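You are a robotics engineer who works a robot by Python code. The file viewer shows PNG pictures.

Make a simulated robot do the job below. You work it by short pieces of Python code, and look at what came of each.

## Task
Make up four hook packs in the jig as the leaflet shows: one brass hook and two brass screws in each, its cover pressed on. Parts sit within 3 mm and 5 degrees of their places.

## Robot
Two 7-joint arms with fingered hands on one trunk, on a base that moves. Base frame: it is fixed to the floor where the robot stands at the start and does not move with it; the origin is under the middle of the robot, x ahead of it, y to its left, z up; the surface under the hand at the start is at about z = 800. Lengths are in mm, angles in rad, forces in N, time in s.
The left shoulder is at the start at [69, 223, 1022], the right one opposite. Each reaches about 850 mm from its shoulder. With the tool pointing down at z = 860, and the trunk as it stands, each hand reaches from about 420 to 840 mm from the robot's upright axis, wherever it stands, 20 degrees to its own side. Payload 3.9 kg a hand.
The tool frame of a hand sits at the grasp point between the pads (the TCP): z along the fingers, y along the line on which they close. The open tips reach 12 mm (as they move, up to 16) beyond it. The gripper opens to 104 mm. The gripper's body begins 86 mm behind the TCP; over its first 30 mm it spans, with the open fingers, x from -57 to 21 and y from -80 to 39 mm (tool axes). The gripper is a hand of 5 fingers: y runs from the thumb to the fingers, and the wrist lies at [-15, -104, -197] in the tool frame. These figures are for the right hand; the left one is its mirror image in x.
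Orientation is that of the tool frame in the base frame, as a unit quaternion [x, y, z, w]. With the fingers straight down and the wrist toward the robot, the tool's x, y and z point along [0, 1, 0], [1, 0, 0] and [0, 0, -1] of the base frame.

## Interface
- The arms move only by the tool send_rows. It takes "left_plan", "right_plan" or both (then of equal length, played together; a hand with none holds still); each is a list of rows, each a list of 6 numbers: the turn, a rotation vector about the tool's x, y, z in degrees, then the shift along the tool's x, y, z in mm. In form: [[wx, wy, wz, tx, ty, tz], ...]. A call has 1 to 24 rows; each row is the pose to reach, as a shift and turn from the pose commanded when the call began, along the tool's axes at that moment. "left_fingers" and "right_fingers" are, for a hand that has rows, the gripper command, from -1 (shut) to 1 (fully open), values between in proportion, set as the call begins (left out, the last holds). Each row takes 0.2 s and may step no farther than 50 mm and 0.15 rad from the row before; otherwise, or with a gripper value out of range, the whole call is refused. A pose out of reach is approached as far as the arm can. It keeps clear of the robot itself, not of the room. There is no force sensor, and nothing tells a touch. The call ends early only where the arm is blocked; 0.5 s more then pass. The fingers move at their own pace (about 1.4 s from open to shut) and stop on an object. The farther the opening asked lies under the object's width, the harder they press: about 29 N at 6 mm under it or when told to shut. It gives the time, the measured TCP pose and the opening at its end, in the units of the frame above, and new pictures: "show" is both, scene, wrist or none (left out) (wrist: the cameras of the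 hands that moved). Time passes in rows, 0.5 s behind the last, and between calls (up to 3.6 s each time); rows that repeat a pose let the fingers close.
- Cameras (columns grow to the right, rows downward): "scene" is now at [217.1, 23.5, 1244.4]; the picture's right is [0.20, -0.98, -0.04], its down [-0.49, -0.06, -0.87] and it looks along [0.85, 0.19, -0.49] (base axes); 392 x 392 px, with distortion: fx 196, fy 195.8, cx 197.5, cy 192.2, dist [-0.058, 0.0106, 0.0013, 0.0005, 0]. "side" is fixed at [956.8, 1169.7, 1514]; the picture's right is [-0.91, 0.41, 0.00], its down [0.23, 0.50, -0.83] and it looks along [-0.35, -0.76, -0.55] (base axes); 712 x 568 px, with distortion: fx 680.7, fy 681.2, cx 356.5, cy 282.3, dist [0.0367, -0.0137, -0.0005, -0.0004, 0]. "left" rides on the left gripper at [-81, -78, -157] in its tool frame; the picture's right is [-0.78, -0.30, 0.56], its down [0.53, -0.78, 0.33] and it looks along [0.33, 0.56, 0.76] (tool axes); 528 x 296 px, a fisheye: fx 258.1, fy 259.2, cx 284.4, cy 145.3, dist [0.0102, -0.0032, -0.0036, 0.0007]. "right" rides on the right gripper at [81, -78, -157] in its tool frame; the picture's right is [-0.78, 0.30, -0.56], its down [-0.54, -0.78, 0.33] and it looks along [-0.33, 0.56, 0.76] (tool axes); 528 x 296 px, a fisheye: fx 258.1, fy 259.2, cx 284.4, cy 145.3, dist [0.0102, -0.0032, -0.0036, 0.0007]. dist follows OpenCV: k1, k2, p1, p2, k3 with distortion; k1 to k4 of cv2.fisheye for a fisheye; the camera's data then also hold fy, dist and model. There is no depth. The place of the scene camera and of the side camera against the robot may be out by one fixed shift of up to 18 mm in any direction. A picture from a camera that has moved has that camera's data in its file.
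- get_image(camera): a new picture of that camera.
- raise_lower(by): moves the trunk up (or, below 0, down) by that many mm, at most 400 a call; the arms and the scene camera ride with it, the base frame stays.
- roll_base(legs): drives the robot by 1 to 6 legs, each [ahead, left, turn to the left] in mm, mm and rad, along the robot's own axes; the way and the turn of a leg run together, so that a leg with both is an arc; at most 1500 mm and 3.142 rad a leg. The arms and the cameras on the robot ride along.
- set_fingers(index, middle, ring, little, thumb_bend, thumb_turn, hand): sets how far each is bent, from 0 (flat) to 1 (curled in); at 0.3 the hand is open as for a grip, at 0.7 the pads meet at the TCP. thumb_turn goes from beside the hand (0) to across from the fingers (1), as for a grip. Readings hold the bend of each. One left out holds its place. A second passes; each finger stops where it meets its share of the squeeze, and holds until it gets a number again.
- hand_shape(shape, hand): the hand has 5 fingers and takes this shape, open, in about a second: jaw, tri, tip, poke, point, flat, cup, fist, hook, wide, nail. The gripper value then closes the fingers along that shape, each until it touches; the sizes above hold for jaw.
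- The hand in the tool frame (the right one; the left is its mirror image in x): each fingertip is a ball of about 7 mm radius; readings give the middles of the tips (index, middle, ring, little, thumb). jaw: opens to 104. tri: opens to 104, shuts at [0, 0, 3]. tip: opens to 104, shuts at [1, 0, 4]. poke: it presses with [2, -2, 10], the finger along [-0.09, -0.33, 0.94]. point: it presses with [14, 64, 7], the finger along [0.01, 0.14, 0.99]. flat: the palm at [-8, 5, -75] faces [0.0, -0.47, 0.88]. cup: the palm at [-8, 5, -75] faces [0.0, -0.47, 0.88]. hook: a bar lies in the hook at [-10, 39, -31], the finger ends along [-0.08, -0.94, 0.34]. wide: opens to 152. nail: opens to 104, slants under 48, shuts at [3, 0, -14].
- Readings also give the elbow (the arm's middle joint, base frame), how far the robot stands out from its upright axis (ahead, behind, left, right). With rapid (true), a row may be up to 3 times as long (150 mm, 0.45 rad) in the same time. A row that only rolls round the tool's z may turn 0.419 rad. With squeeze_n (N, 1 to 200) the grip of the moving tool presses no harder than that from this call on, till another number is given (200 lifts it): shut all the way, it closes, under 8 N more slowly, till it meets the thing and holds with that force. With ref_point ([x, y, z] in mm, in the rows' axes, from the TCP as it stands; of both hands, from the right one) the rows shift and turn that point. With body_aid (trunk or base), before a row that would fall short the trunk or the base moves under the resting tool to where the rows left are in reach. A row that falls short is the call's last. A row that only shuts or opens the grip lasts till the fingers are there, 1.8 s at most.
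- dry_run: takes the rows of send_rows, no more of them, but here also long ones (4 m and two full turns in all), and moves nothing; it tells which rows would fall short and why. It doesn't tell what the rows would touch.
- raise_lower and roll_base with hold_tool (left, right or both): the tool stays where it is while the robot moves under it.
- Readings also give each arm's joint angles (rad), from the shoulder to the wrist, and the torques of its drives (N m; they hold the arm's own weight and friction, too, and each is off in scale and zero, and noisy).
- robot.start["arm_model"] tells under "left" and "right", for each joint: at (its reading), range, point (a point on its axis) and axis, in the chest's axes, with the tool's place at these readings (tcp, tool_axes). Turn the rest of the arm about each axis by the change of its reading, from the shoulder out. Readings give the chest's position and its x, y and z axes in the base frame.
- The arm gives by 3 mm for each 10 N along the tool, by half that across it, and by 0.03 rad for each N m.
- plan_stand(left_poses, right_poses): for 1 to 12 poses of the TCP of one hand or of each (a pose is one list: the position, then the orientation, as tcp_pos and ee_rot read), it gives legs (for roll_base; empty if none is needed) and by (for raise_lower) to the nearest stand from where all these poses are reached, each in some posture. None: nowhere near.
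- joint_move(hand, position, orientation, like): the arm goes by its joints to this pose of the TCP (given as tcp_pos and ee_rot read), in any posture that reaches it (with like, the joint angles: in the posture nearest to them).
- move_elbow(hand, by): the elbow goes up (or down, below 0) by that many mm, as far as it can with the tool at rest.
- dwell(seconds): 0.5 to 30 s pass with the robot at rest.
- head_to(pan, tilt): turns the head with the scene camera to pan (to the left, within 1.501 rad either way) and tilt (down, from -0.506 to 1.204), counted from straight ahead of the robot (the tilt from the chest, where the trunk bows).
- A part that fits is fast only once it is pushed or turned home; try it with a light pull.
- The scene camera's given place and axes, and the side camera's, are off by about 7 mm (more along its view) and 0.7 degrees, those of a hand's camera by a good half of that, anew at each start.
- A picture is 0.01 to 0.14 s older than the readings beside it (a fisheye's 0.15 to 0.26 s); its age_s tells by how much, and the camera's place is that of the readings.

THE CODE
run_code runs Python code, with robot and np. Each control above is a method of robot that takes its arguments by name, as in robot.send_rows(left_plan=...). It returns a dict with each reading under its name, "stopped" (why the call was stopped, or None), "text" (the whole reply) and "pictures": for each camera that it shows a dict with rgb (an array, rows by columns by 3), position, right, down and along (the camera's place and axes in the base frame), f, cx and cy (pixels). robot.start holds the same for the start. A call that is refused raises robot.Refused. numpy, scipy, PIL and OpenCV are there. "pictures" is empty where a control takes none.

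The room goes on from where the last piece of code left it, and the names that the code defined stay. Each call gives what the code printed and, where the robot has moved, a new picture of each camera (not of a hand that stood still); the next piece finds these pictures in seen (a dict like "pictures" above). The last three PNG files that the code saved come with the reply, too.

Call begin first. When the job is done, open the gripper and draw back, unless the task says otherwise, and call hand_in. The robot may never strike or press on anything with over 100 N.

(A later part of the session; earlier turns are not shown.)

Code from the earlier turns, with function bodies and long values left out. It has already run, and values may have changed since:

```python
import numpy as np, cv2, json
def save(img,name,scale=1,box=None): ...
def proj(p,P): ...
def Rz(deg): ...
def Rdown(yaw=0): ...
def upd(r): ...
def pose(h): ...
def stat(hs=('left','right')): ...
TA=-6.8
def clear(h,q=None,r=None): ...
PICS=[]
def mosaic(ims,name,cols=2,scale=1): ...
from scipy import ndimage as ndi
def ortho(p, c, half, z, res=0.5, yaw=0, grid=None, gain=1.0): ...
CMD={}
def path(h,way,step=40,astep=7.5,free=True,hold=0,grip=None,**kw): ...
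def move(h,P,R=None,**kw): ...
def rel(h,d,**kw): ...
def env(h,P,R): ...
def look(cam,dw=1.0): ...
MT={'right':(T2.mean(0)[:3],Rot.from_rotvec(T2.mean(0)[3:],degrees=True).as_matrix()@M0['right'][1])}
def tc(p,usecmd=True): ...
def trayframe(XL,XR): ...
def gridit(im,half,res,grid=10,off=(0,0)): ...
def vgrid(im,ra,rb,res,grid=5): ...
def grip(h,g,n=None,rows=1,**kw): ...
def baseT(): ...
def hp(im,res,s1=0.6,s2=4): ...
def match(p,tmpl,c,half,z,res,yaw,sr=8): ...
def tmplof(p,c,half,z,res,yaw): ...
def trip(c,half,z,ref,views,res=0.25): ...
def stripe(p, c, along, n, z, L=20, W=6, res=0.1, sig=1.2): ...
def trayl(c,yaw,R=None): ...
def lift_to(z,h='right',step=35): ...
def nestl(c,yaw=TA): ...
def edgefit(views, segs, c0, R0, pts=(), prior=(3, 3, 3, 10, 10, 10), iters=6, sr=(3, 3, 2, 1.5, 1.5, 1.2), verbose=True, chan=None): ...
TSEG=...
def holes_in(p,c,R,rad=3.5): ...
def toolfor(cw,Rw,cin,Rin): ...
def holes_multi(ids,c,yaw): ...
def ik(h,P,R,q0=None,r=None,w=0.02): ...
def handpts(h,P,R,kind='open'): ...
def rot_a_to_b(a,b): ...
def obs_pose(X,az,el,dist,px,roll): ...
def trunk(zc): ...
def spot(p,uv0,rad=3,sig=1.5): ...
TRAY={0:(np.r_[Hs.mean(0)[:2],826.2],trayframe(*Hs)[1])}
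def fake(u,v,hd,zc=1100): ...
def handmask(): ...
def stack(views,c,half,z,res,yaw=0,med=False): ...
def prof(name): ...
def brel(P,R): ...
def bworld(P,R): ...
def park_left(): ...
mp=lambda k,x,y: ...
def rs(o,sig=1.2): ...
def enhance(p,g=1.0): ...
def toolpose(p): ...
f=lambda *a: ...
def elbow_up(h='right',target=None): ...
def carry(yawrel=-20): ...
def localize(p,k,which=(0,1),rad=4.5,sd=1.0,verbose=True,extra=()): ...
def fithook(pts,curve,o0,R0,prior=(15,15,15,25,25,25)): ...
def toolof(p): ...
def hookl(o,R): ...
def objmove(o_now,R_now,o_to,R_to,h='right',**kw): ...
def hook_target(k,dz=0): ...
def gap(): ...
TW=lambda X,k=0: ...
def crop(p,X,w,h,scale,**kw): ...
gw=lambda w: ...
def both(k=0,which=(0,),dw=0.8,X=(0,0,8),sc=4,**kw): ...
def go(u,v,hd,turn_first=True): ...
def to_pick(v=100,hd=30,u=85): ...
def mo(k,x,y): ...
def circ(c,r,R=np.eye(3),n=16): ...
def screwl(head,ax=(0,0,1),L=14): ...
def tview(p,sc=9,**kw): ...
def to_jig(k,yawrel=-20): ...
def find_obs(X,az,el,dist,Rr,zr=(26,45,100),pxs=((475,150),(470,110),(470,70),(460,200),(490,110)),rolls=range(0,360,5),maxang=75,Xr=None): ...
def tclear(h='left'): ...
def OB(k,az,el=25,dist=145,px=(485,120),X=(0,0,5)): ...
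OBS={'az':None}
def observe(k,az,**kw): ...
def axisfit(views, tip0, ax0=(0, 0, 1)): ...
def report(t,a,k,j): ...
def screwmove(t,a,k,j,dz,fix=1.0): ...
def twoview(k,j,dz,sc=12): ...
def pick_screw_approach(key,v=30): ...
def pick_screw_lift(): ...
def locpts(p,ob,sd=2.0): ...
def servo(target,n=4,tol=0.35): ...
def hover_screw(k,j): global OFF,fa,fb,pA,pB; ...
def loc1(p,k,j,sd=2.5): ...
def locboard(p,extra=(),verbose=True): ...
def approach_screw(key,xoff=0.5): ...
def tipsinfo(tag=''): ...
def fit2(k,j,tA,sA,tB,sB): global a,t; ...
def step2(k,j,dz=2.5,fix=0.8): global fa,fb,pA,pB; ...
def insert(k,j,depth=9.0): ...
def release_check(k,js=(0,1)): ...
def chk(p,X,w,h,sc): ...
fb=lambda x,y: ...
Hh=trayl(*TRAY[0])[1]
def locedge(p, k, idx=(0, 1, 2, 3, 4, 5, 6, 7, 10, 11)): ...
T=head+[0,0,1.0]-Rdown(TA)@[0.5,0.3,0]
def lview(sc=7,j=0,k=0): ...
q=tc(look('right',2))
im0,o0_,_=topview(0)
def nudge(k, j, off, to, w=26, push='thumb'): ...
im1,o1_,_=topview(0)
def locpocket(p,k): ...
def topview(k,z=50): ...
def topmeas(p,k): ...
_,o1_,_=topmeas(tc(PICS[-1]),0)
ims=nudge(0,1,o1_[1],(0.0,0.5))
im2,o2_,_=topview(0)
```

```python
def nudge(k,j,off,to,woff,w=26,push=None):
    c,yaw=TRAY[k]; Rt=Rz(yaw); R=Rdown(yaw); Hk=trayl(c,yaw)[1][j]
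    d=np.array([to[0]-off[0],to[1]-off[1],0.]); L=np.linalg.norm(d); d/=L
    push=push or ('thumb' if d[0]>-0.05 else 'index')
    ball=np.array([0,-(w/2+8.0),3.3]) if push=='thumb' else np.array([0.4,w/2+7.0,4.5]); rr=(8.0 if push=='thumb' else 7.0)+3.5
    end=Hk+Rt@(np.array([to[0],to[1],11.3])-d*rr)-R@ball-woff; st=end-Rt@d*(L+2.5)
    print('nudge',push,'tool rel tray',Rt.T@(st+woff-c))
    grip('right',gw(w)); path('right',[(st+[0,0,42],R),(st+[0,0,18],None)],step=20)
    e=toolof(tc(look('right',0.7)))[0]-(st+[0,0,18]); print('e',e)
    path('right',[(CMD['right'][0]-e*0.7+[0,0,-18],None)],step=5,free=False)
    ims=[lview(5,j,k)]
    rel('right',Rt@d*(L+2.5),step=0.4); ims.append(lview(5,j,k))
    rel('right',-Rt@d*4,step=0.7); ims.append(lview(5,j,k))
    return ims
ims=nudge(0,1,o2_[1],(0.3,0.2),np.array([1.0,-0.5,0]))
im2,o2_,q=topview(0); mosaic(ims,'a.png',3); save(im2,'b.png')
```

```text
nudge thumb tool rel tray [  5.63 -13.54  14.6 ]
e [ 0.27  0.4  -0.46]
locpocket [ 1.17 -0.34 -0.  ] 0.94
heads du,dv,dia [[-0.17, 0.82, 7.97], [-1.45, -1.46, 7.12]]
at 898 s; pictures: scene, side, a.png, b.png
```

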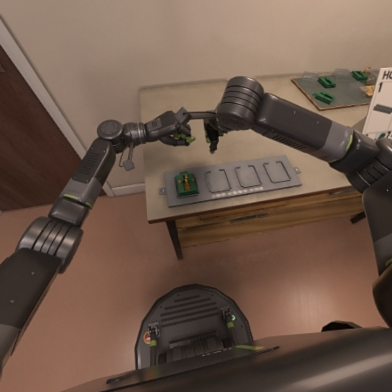

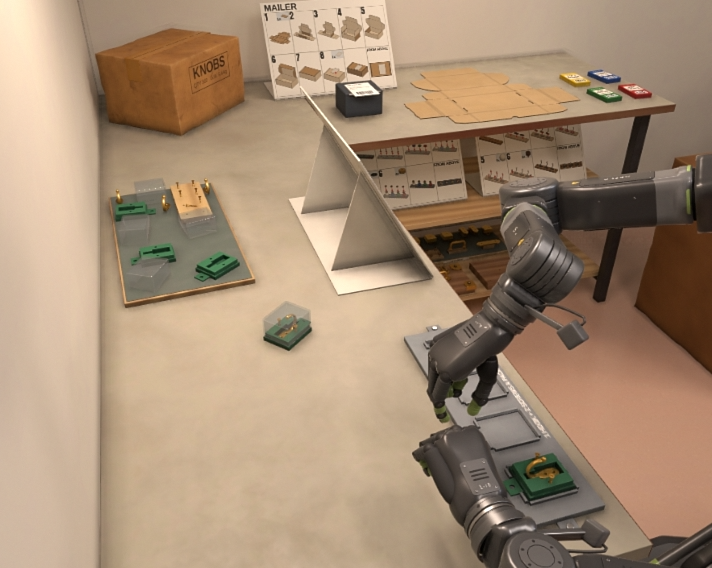

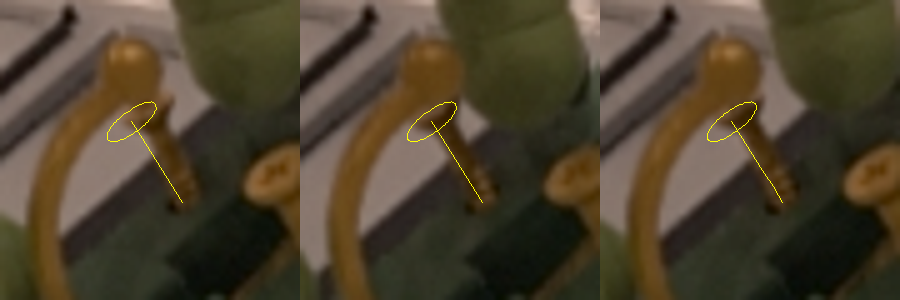

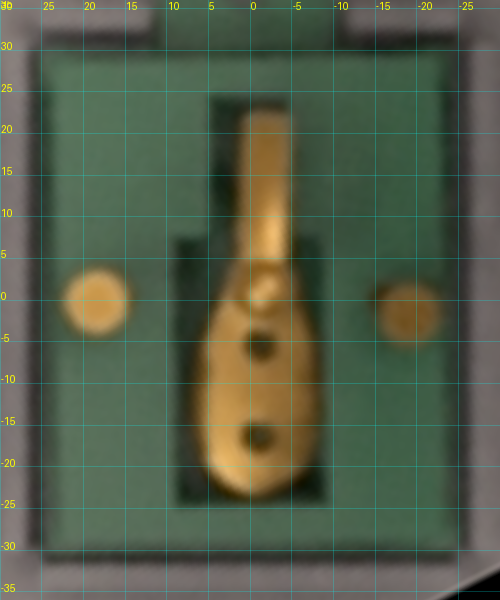

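```python
def upright(k,js=(0,1),tries=3,over=1.0,meas=None):
    im,o,q=meas or topview(k); ims=[im]
    for it in range(tries):
        bad=[j for j in js if np.hypot(*o[j][:2])>1.4]
        if not bad: break
        j=bad[0]; off=o[j][:2]; to=-off/np.linalg.norm(off)*over
        nudge(k,j,off,to,q['loc']*[1,1,0])
        im,o,q=topview(k); ims.append(im)
    mosaic(ims[-3:],'b.png',3); return im,o,q
m_=upright(0,meas=(im2,o2_,q),tries=2)
```

```text
nudge thumb tool rel tray [  9.66 -28.87  14.6 ]
e [-0.41  0.   -0.18]
locpocket [ 0.7  -0.89 -0.  ] 0.93
heads du,dv,dia [[-0.22, 0.86, 7.95], [-1.57, 2.0, 8.51]]
nudge thumb tool rel tray [10.77 -4.51 14.6 ]
e [ 0.1   0.27 -0.01]
locpocket [ 0.6  -0.07 -0.  ] 0.95
heads du,dv,dia [[-0.13, 0.91, 7.88], [-1.39, -0.84, 7.38]]
at 927 s; pictures: scene, side, b.png
```

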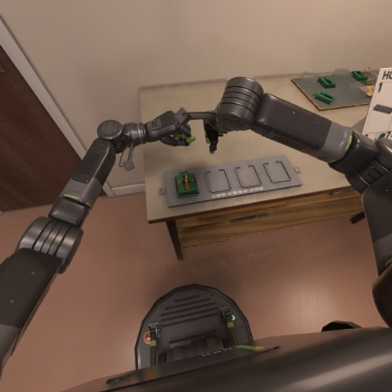

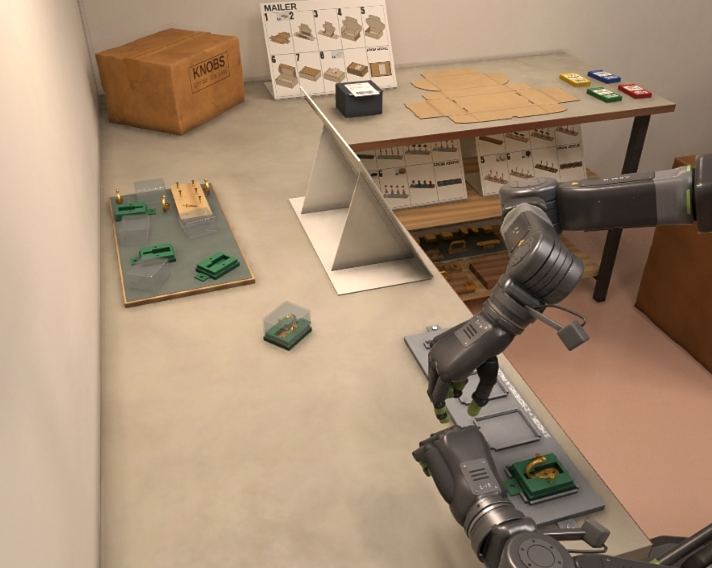

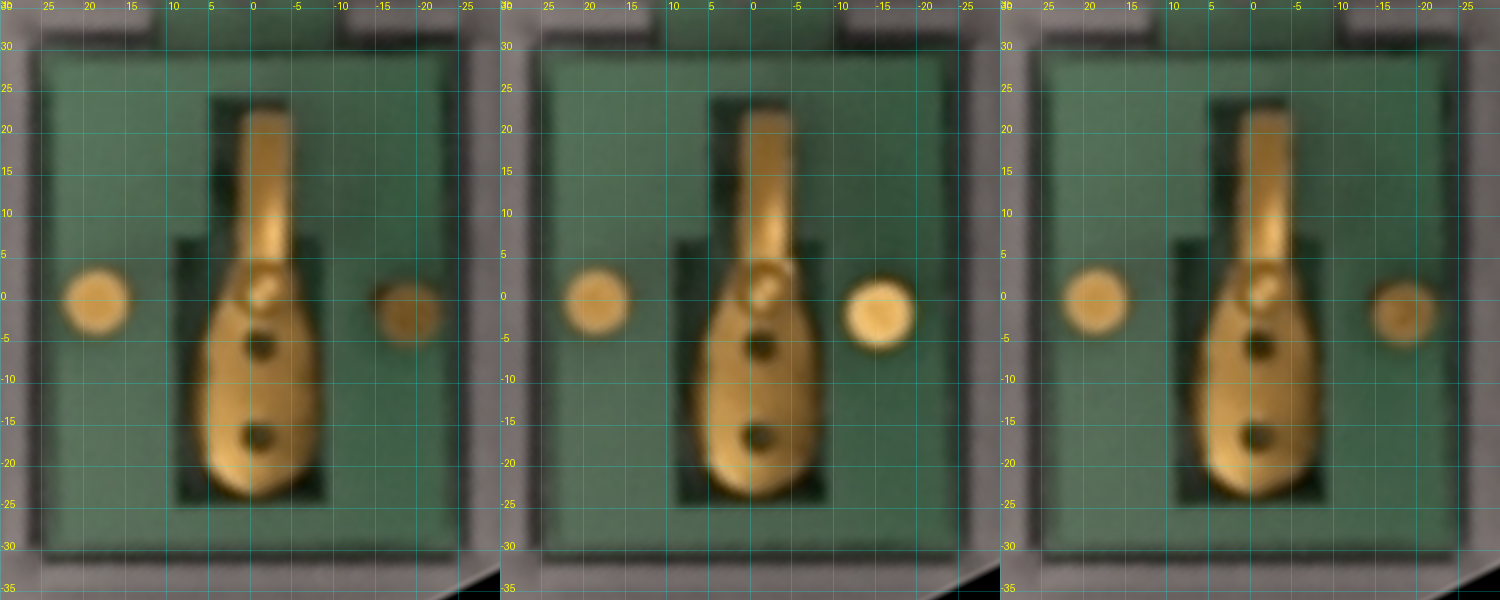

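```python
stat()
m_=topview(0)
A=m_[0]
p=tc(look('left',0.5))
B=crop(p,TW((0,0,8),0),110,100,6)[0]
mosaic([A,B],'a.png',2)
```

```text
left [616.1 652.1 860.5] ypr [-101.56  -49.64   10.18] w 0.0 elb [378.0, 1021.5, 900.4] q [0.995, 0.08, -0.635, 0.932, 1.988, -1.082, -1.552]
right [562.2 613.2 876.2] ypr [-6.81  0.01  0.16] w 22.8 elb [282.3, 372.9, 1005.2] q [1.306, 0.703, -1.157, 1.929, 0.77, -1.52, 1.084]
base [47.4, 824.2, -0.119] chest [50.8, 820.8, 1098.7] pitch 6.6 trunk [-215.0, 176.0] t 927.3
locpocket [ 1.06  0.48 -0.  ] 0.95
heads du,dv,dia [[-0.15, 0.97, 7.93], [-1.39, -0.74, 7.3]]
at 929 s; pictures: scene, side, a.png
```

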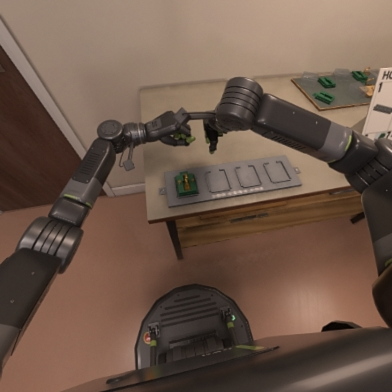

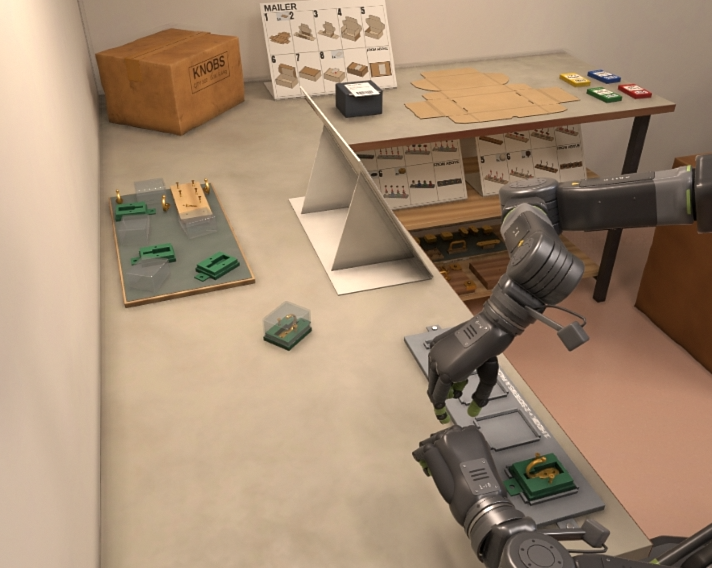

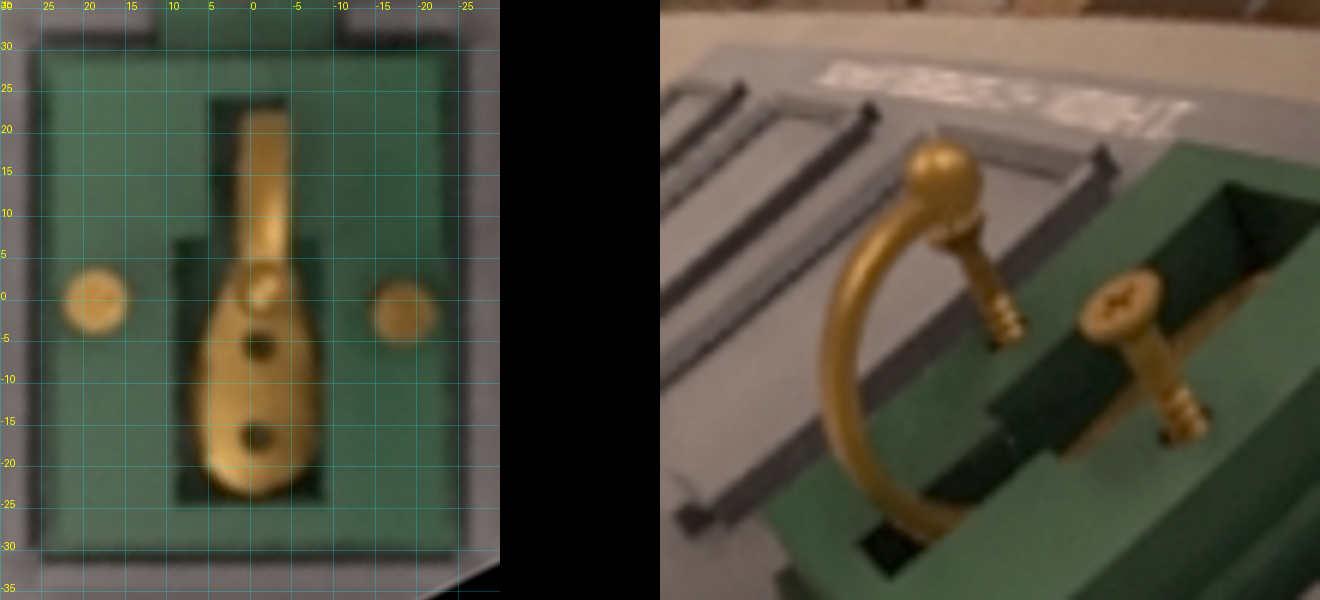

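```python
tipsinfo()
pB=tc(observe(0,118))
def shank(p,k,j,z0=1.5,z1=8.5,show=True):
    Hk=trayl(*TRAY[k])[1][j]; d=Hk-p['position']; d[2]=0; d/=np.linalg.norm(d); n=np.array([d[1],-d[0],0])
    a=np.arange(-9,9,0.1); z=np.arange(18,-5,-0.1); A,Z=np.meshgrid(a,z)
    P=Hk+A.reshape(-1,1)*n+Z.reshape(-1,1)*np.array([0,0,1.]); q=proj(p,P).astype(np.float32).reshape(A.shape+(2,))
    im=cv2.remap(p['rgb'],q[...,0],q[...,1],cv2.INTER_CUBIC); f_=im.astype(float)
    br=np.clip(((f_[:,:,0]-f_[:,:,1])/(f_[:,:,0]+f_[:,:,1]+20)+0.1)/0.2,0,1)
    return im,br,a,z,n
ims=[]
for j in (0,1):
    im,br,a_,z_,n=shank(pB,0,j); print(j,Rz(TA).T@n)
    ims+= [gridit(np.clip(im*1.5,0,255),(11.5,9),0.1,5,off=(6.5,0)),np.dstack([br*255]*3).astype(np.uint8)]
    for zz in range(-2,14,1):
        r_=br[np.argmin(abs(z_-zz))]; print(zz,round((r_*a_).sum()/max(r_.sum(),1e-6),2),round(r_.sum()*0.1,2),end=' | ')
    print()
mosaic(ims,'a.png',4,2)
```

```text
929.1 w 22.8 idx [ 0.2 19.5  3. ] th [  0.4 -20.9   3.2] d 40.4
0 [-0.86 -0.52  0.  ]
-2 -0.38 3.37 | -1 -0.35 4.76 | 0 -0.39 4.84 | 1 0.1 5.13 | 2 2.11 7.23 | 3 3.09 9.67 | 4 2.51 9.24 | 5 0.34 4.93 | 6 -0.01 4.32 | 7 -0.31 4.89 | 8 -1.56 7.33 | 9 -2.07 9.98 | 10 -2.16 11.62 | 11 -2.23 12.26 | 12 -2.32 12.41 | 13 -2.91 11.72 | 
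1 [-0.91 -0.41  0.  ]
-2 0.41 1.14 | -1 0.33 3.95 | 0 0.32 4.68 | 1 1.79 5.94 | 2 2.98 8.54 | 3 2.88 11.1 | 4 1.12 13.68 | 5 0.19 16.22 | 6 -0.04 17.02 | 7 -0.14 16.68 | 8 -0.13 16.91 | 9 0.11 16.45 | 10 0.09 16.93 | 11 0.04 17.13 | 12 0.02 17.11 | 13 -0.07 17.29 |
at 932 s; pictures: scene, left, side, a.png
```

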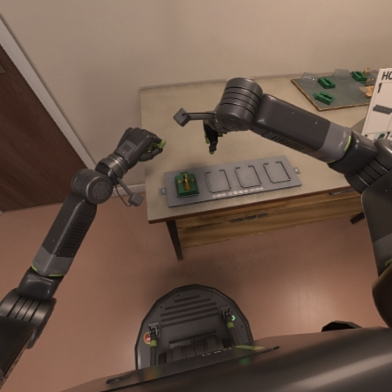

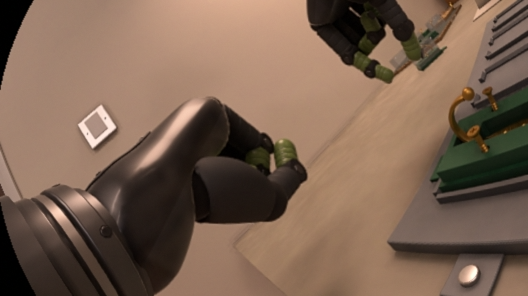

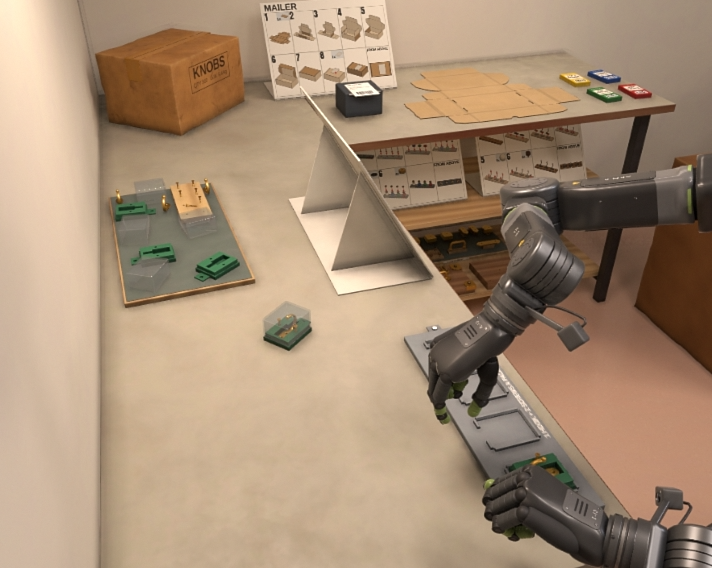

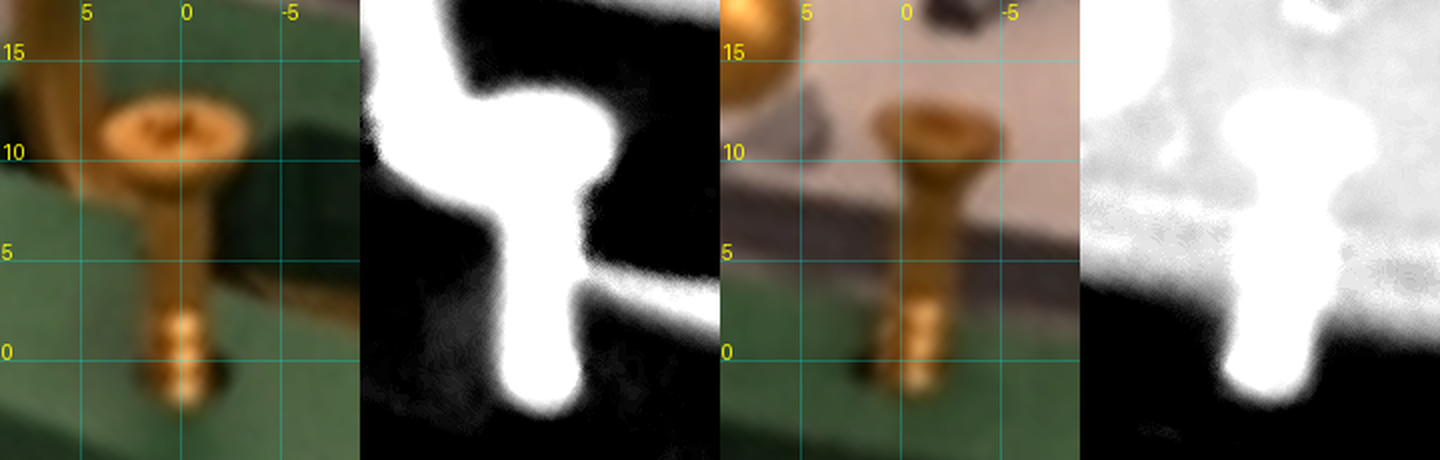

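```python
def sview(p,k,j,W=14):
    Hk=trayl(*TRAY[k])[1][j]; d=Hk-p['position']; d[2]=0; d/=np.linalg.norm(d); n=np.array([d[1],-d[0],0])
    a=np.arange(-W,W,0.07); z=np.arange(20,-5,-0.07); A,Z=np.meshgrid(a,z)
    P=Hk+A.reshape(-1,1)*n+Z.reshape(-1,1)*np.array([0,0,1.]); q=proj(p,P).astype(np.float32).reshape(A.shape+(2,))
    im=cv2.remap(p['rgb'],q[...,0],q[...,1],cv2.INTER_CUBIC)
    return gridit(np.clip(im*1.5,0,255),(12.5,W),0.07,2,off=(7.5,0))
k,j=0,1; c,yaw=TRAY[k]; Hk=trayl(c,yaw)[1][j]; R=Rdown(yaw)
dn=Rz(yaw)@np.array([0.9,0.43,0]); dn/=np.linalg.norm(dn)
ball=np.array([0.4,-20.9,3.2])
woff=m_[2]['loc']*[1,1,0]
st=Hk+[0,0,11.3]-dn*(2.0+3.8+7+2.0)-R@ball-woff
path('right',[(st+[0,0,42],R),(st+[0,0,18],None)],step=20); print(gap())
e=toolof(tc(look('right',0.7)))[0]-(st+[0,0,18]); print(e)
rel('right',-e*0.7+[0,0,-18],step=5)
ims=[sview(tc(look('left',0.8)),0,1)]
for i in range(2):
    rel('right',dn*1.5,step=0.4); ims.append(sview(tc(look('left',0.8)),0,1))
mosaic(ims,'a.png',3)
```

```text
61.346534864071586
[0.49 0.43 0.11]
at 941 s; pictures: scene, right, side, a.png
```

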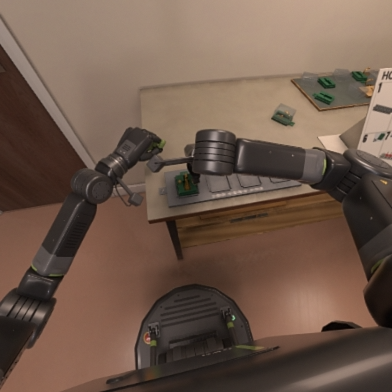

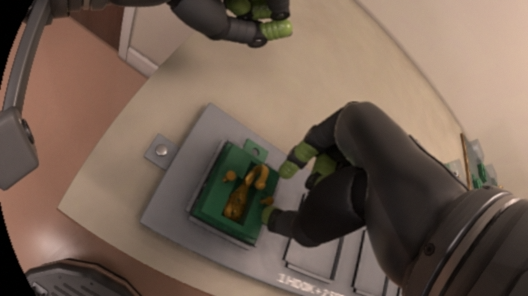

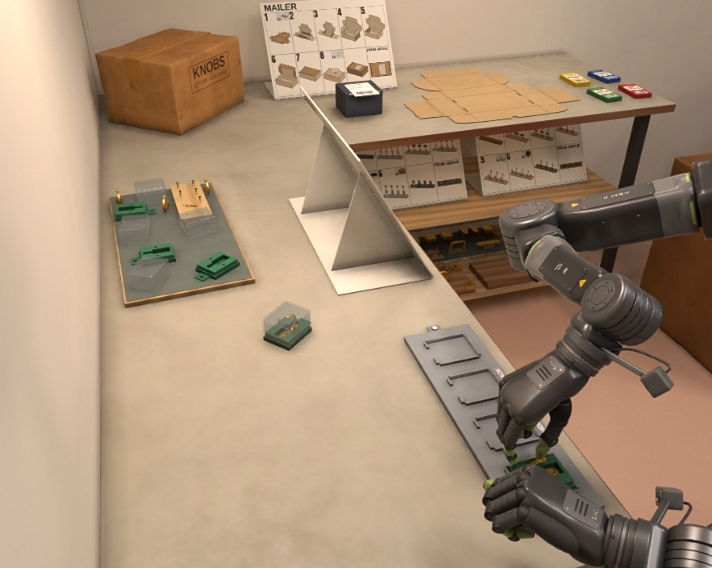

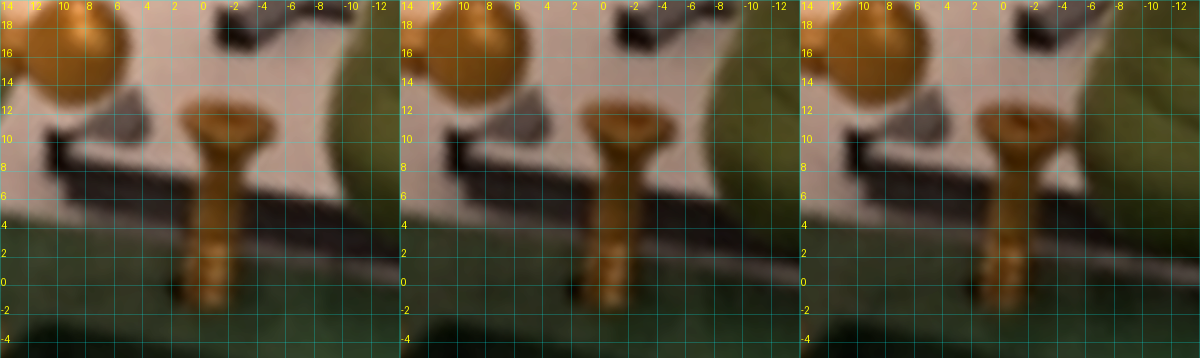

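```python
ims=[]
for s in (1.0,0.8,0.7):
    rel('right',dn*s,step=0.3); ims.append(sview(tc(look('left',0.8)),0,1))
mosaic(ims,'a.png',3)
```

```text
at 946 s; pictures: scene, side, a.png
```

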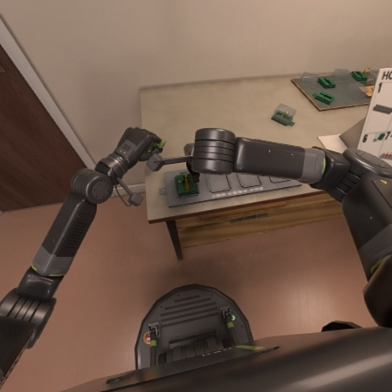

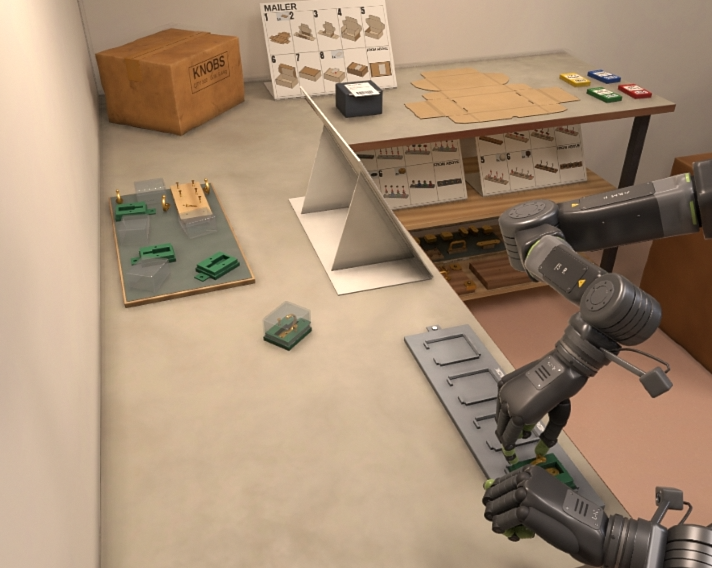

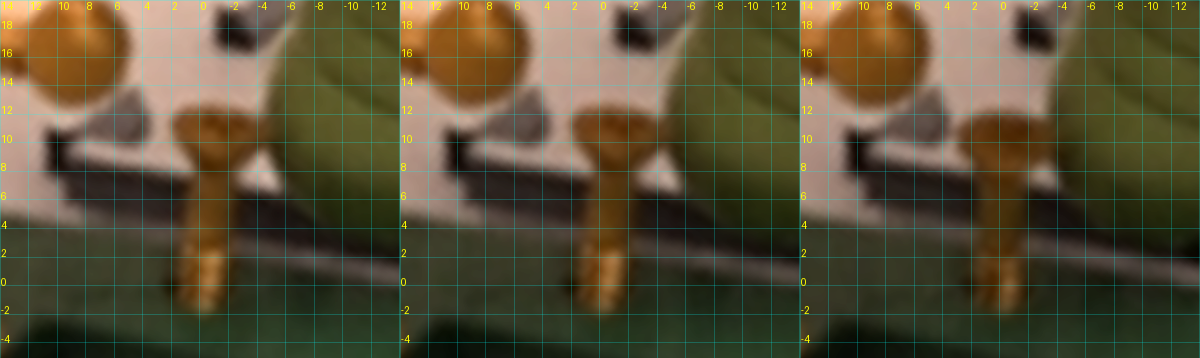

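```python
rel('right',-dn*5,step=0.5); ims=[sview(tc(look('left',0.8)),0,1)]
m_=topview(0); ims.append(m_[0])
mosaic(ims,'a.png',2)
```

```text
locpocket [ 0.33 -0.64 -0.  ] 0.93
heads du,dv,dia [[-0.18, 0.77, 7.96], [-1.54, 2.11, 8.56]]
at 952 s; pictures: scene, right, side, a.png
```

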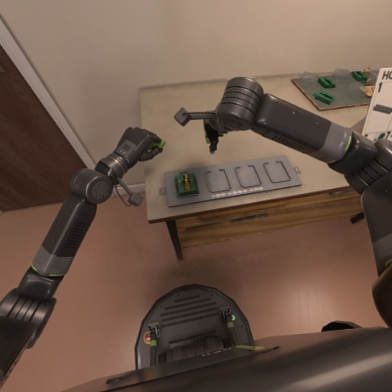

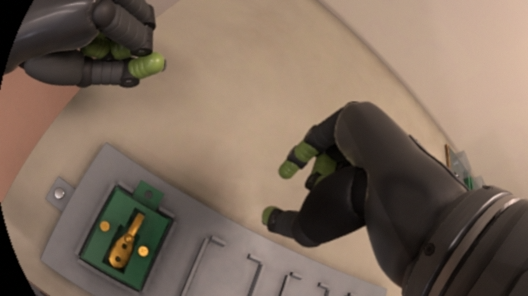

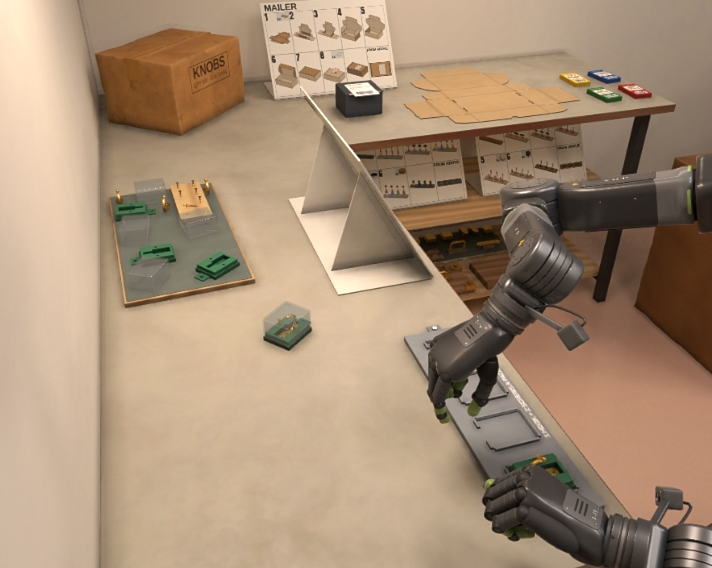

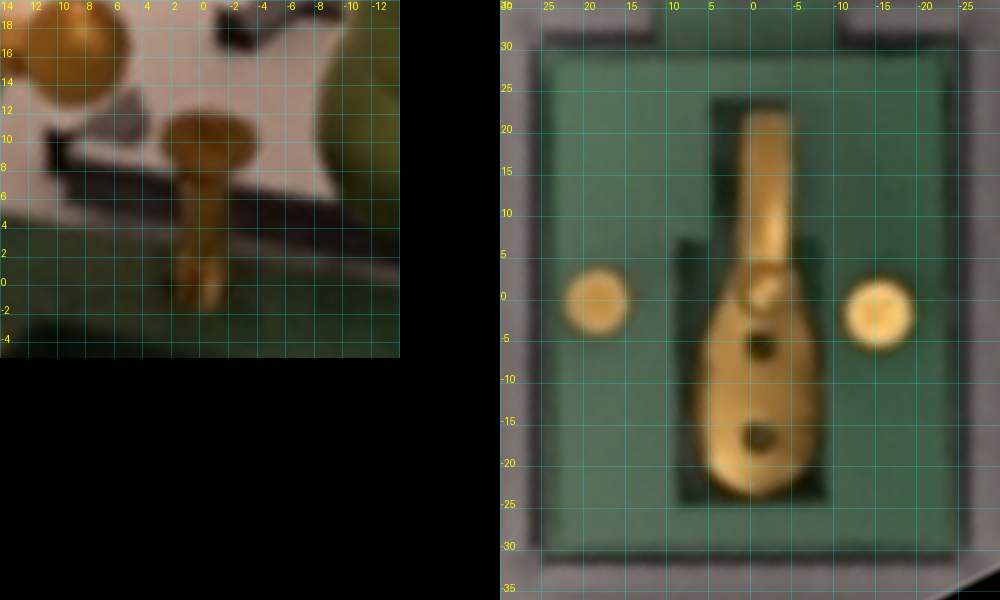

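```python
woff=np.array([0.6,0,0])
off=np.array([-1.54,2.11,0])
st=Hk+Rz(yaw)@off+[0,0,11.8+7+2.5]-R@ball-woff
path('right',[(st+[0,0,32],R),(st+[0,0,10],None)],step=20); print(gap())
e=toolof(tc(look('right',0.7)))[0]-(st+[0,0,10]); print(e)
rel('right',-e*0.7+[0,0,-10],step=3)
def sv(k,j): return sview(tc(look('left',0.8)),k,j)
ims=[sv(0,1)]
rel('right',[0,0,-1.5],step=0.5); ims.append(sv(0,1))
p=tc(look('right',0)); ims.append(crop(p,Hk+[0,0,12],50,45,8)[0])
mosaic(ims,'a.png',3)
```

```text
47.199349663060445
[ 1.33 -0.54  0.07]
at 958 s; pictures: scene, right, side, a.png
```

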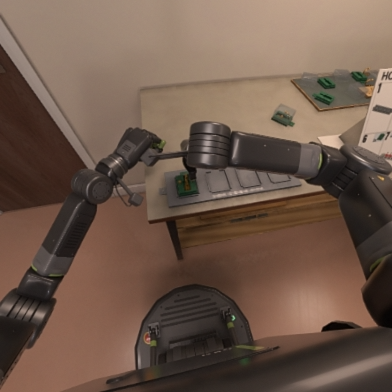

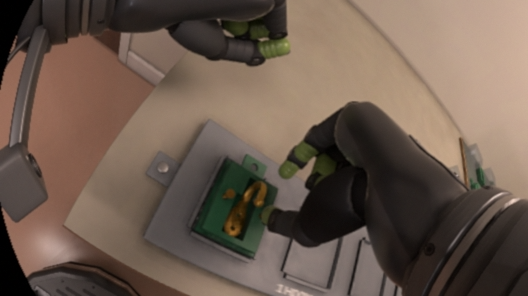

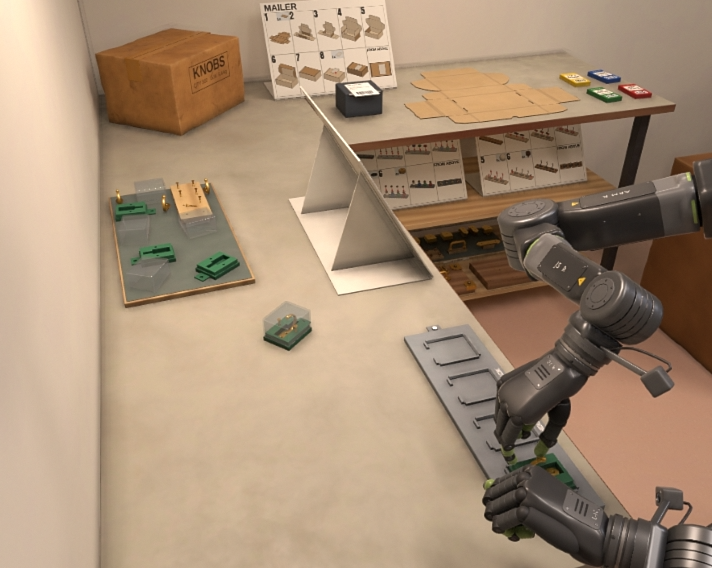

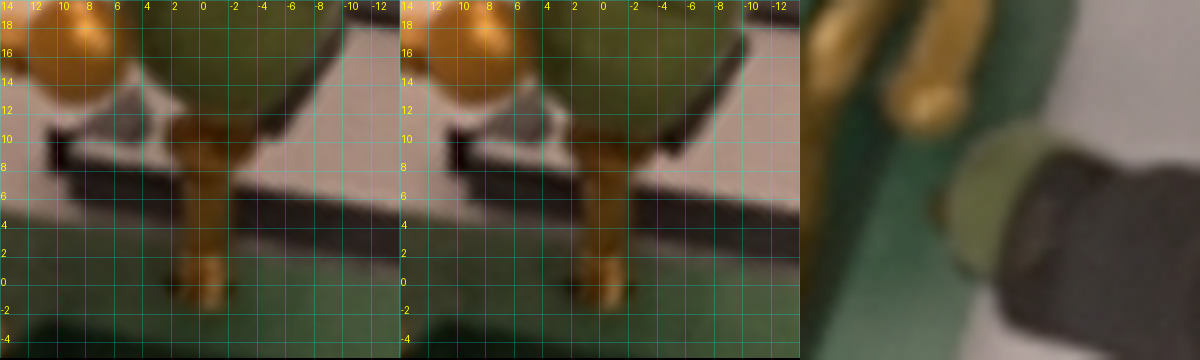

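```python
rel('right',Rz(yaw)@[0.0,0,-0.6],step=0.3); ims=[sv(0,1)]; P0=np.mean([pose('right')[0]],0)
rel('right',Rz(yaw)@[2.4,-2.4,0],step=0.3); ims.append(sv(0,1)); print(Rz(yaw).T@(pose('right')[0]-P0))
rel('right',[0,0,4],step=0.5); ims.append(sv(0,1))
m_=topview(0); ims.append(m_[0])
mosaic(ims[:3],'a.png',3); save(m_[0],'b.png')
```

```text
[ 2.69 -2.29  0.8 ]
locpocket [ 1.24  0.25 -0.  ] 0.94
heads du,dv,dia [[-0.08, 0.87, 7.93], [0.46, 0.87, 6.98]]
at 970 s; pictures: scene, right, side, a.png, b.png
```

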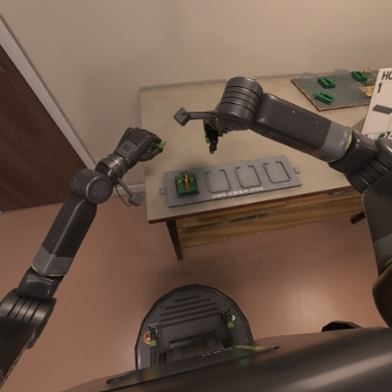

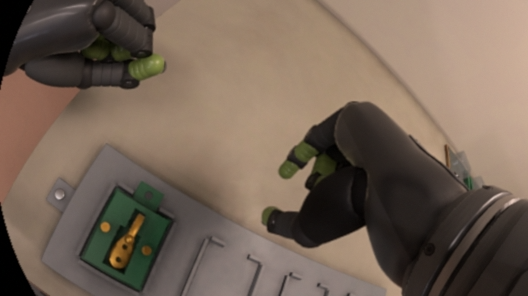

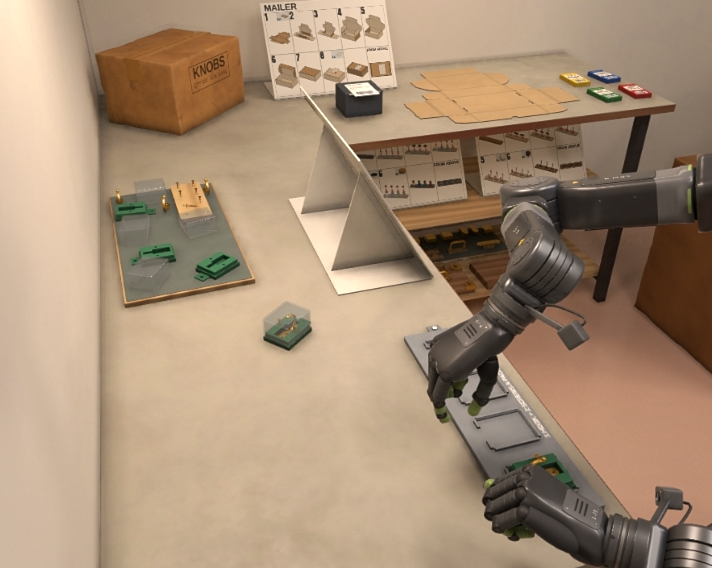

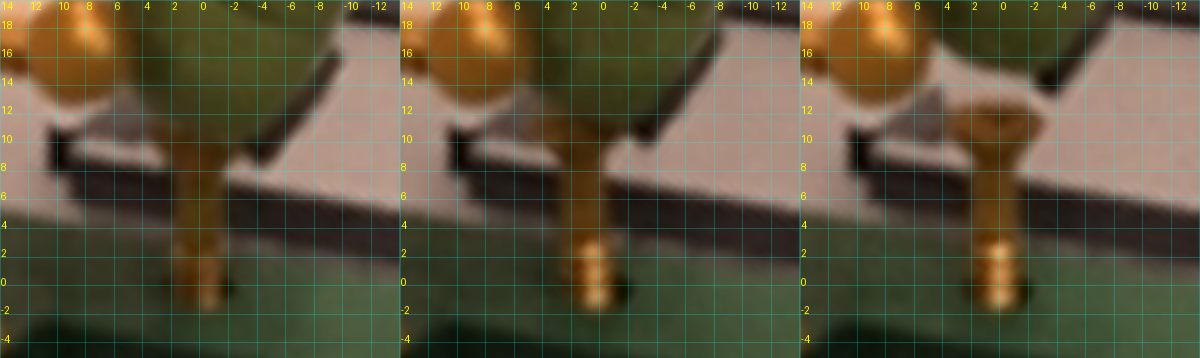

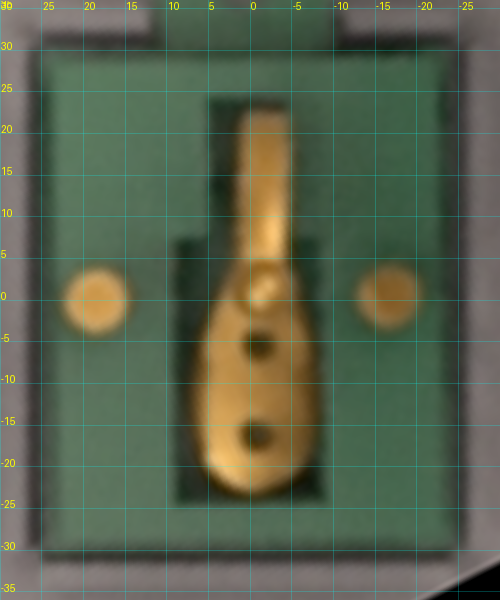

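```python
OBS['az']=None
to_pick(60)
upd(robot.hand_shape(shape='tri',hand='right'))
move('right',[730,-150,1060],Rdown(0)); elbow_up(); stat(); print(clear('right'))
COV={1:(np.array([866,18.5,848.]),50.),2:(np.array([860,-167,848.]),73.5),3:(np.array([735,-144,848.]),7.),4:(np.array([796.5,-337,848.]),-4.)}
move('right',[735,-144,920],Rdown(7),step=25); print(clear('right'))
p1=tc(look('right',0.8))
def covl(c,R,L=33,W=27,H=36):
    T=lambda X:np.array(X,float)@R.T+c
    rect=lambda z:[(L,W,z),(L,-W,z),(-L,-W,z),(-L,W,z),(L,W,z)]
    return [T(rect(0)),T(rect(-H))]+[T([(a*L,b*W,0),(a*L,b*W,-H)]) for a in(1,-1) for b in (1,-1)]
c3,y3=COV[3]
mosaic([crop(p1,c3-[0,0,18],130,130,5)[0],crop(p1,c3-[0,0,18],130,130,5,lines=covl(c3,Rz(y3)))[0]],'a.png',2)
```

```text
left [ 604.7  514.8 1230.3] ypr [-37.93 -50.99   1.98] w 0.0 elb [213.5, 487.9, 1146.9] q [1.082, 0.405, -0.031, 0.963, 1.642, -1.328, -1.073]
right [ 730.1 -149.  1061.3] ypr [0.16 0.08 0.08] w 104.0 elb [417.1, -379.6, 1221.1] q [1.075, 1.243, -0.997, 1.763, 0.935, -1.286, 0.916]
base [98.0, 51.9, 0.412] chest [70.4, 40.1, 1271.3] pitch 0.1 trunk [-385.0, 6.0] t 990.7
[234. 206. 234.]
[207. 131. 177.]
at 993 s; pictures: scene, right, left, side, a.png
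```

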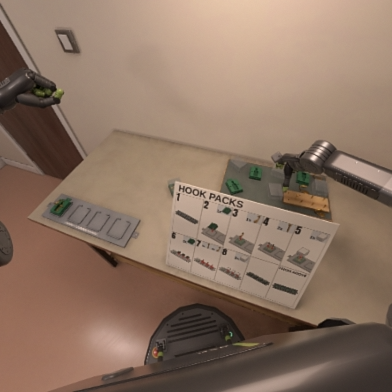

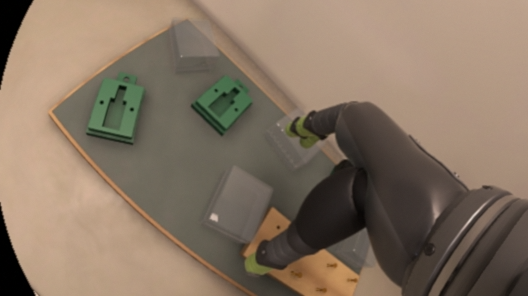

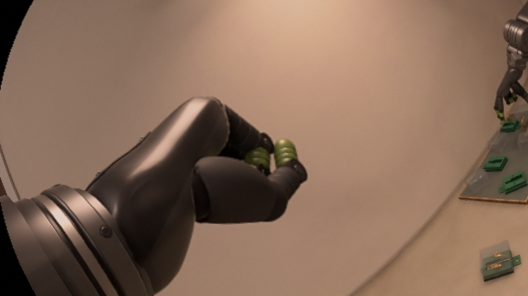

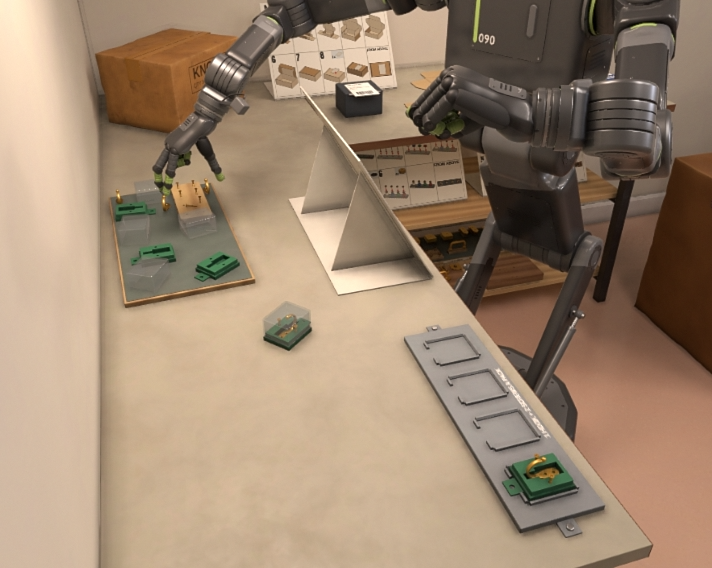

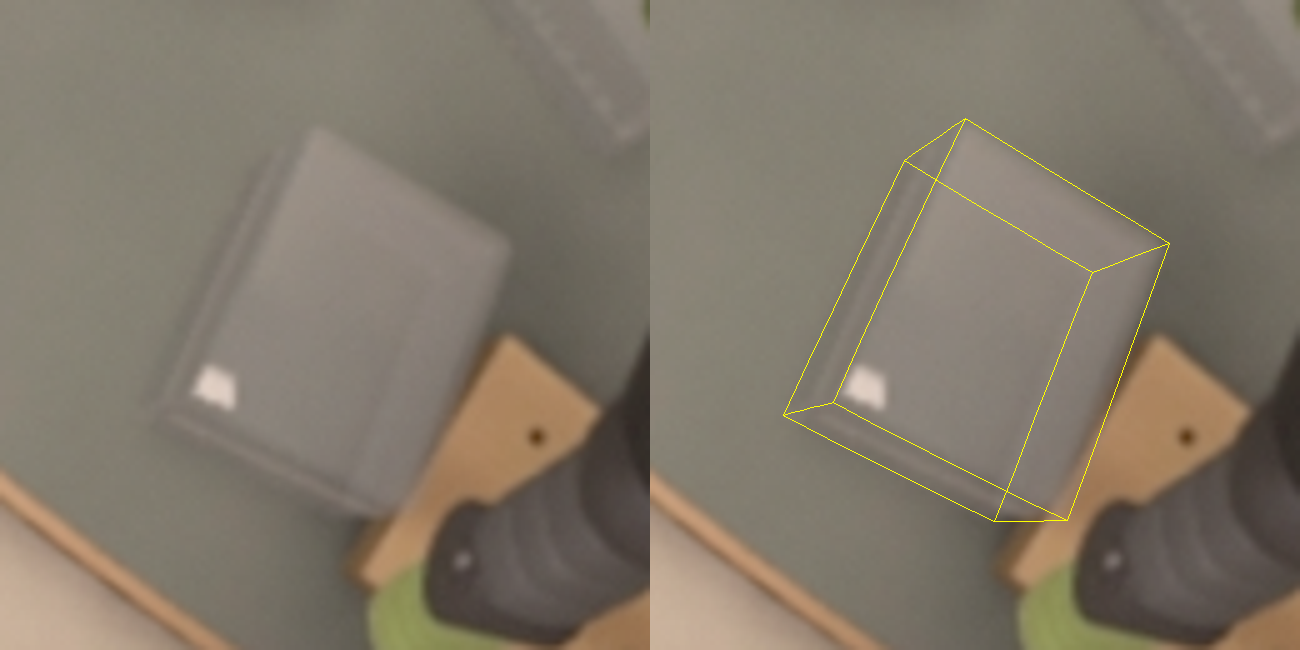

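```python
grip('right',gw(60),n=10)
R=Rdown(7); P=c3+[-10,0,50+165.6]-R@MT['right'][0]; print(P,env('right',P,R))
move('right',P,R,step=25); p2=locboard(look('right',0.8))
A=gridit(ortho(enhance(p2),c3,(42,36),848,0.12,y3),(42,36),0.12,5)
move('right',[745,-165,900],Rdown(35),step=25); print(clear('right')); p3=locboard(look('right',0.8))
B=gridit(ortho(enhance(p3),c3,(42,36),848,0.12,y3),(42,36),0.12,5)
mosaic([A,B],'a.png',2)
```

```text
[ 818.03 -218.31  897.99] [202.   2.  85.]
loc 5 [ 0.27  0.26 -0.54] sd [0.11 0.13 0.33] [ 0.3 -0.5  1.1 -0.   1.3 -0.  -0.2  0.1 -0.4  0.2]
[211. 151. 212.]
loc 5 [-0.2   0.46 -1.44] sd [0.57 0.43 0.75] [  0.6  -0.2   0.8  -0.1   2.3   0.5   0.2   4.7 -23.6  -6. ]
at 1000 s; pictures: scene, right, side, a.png
```

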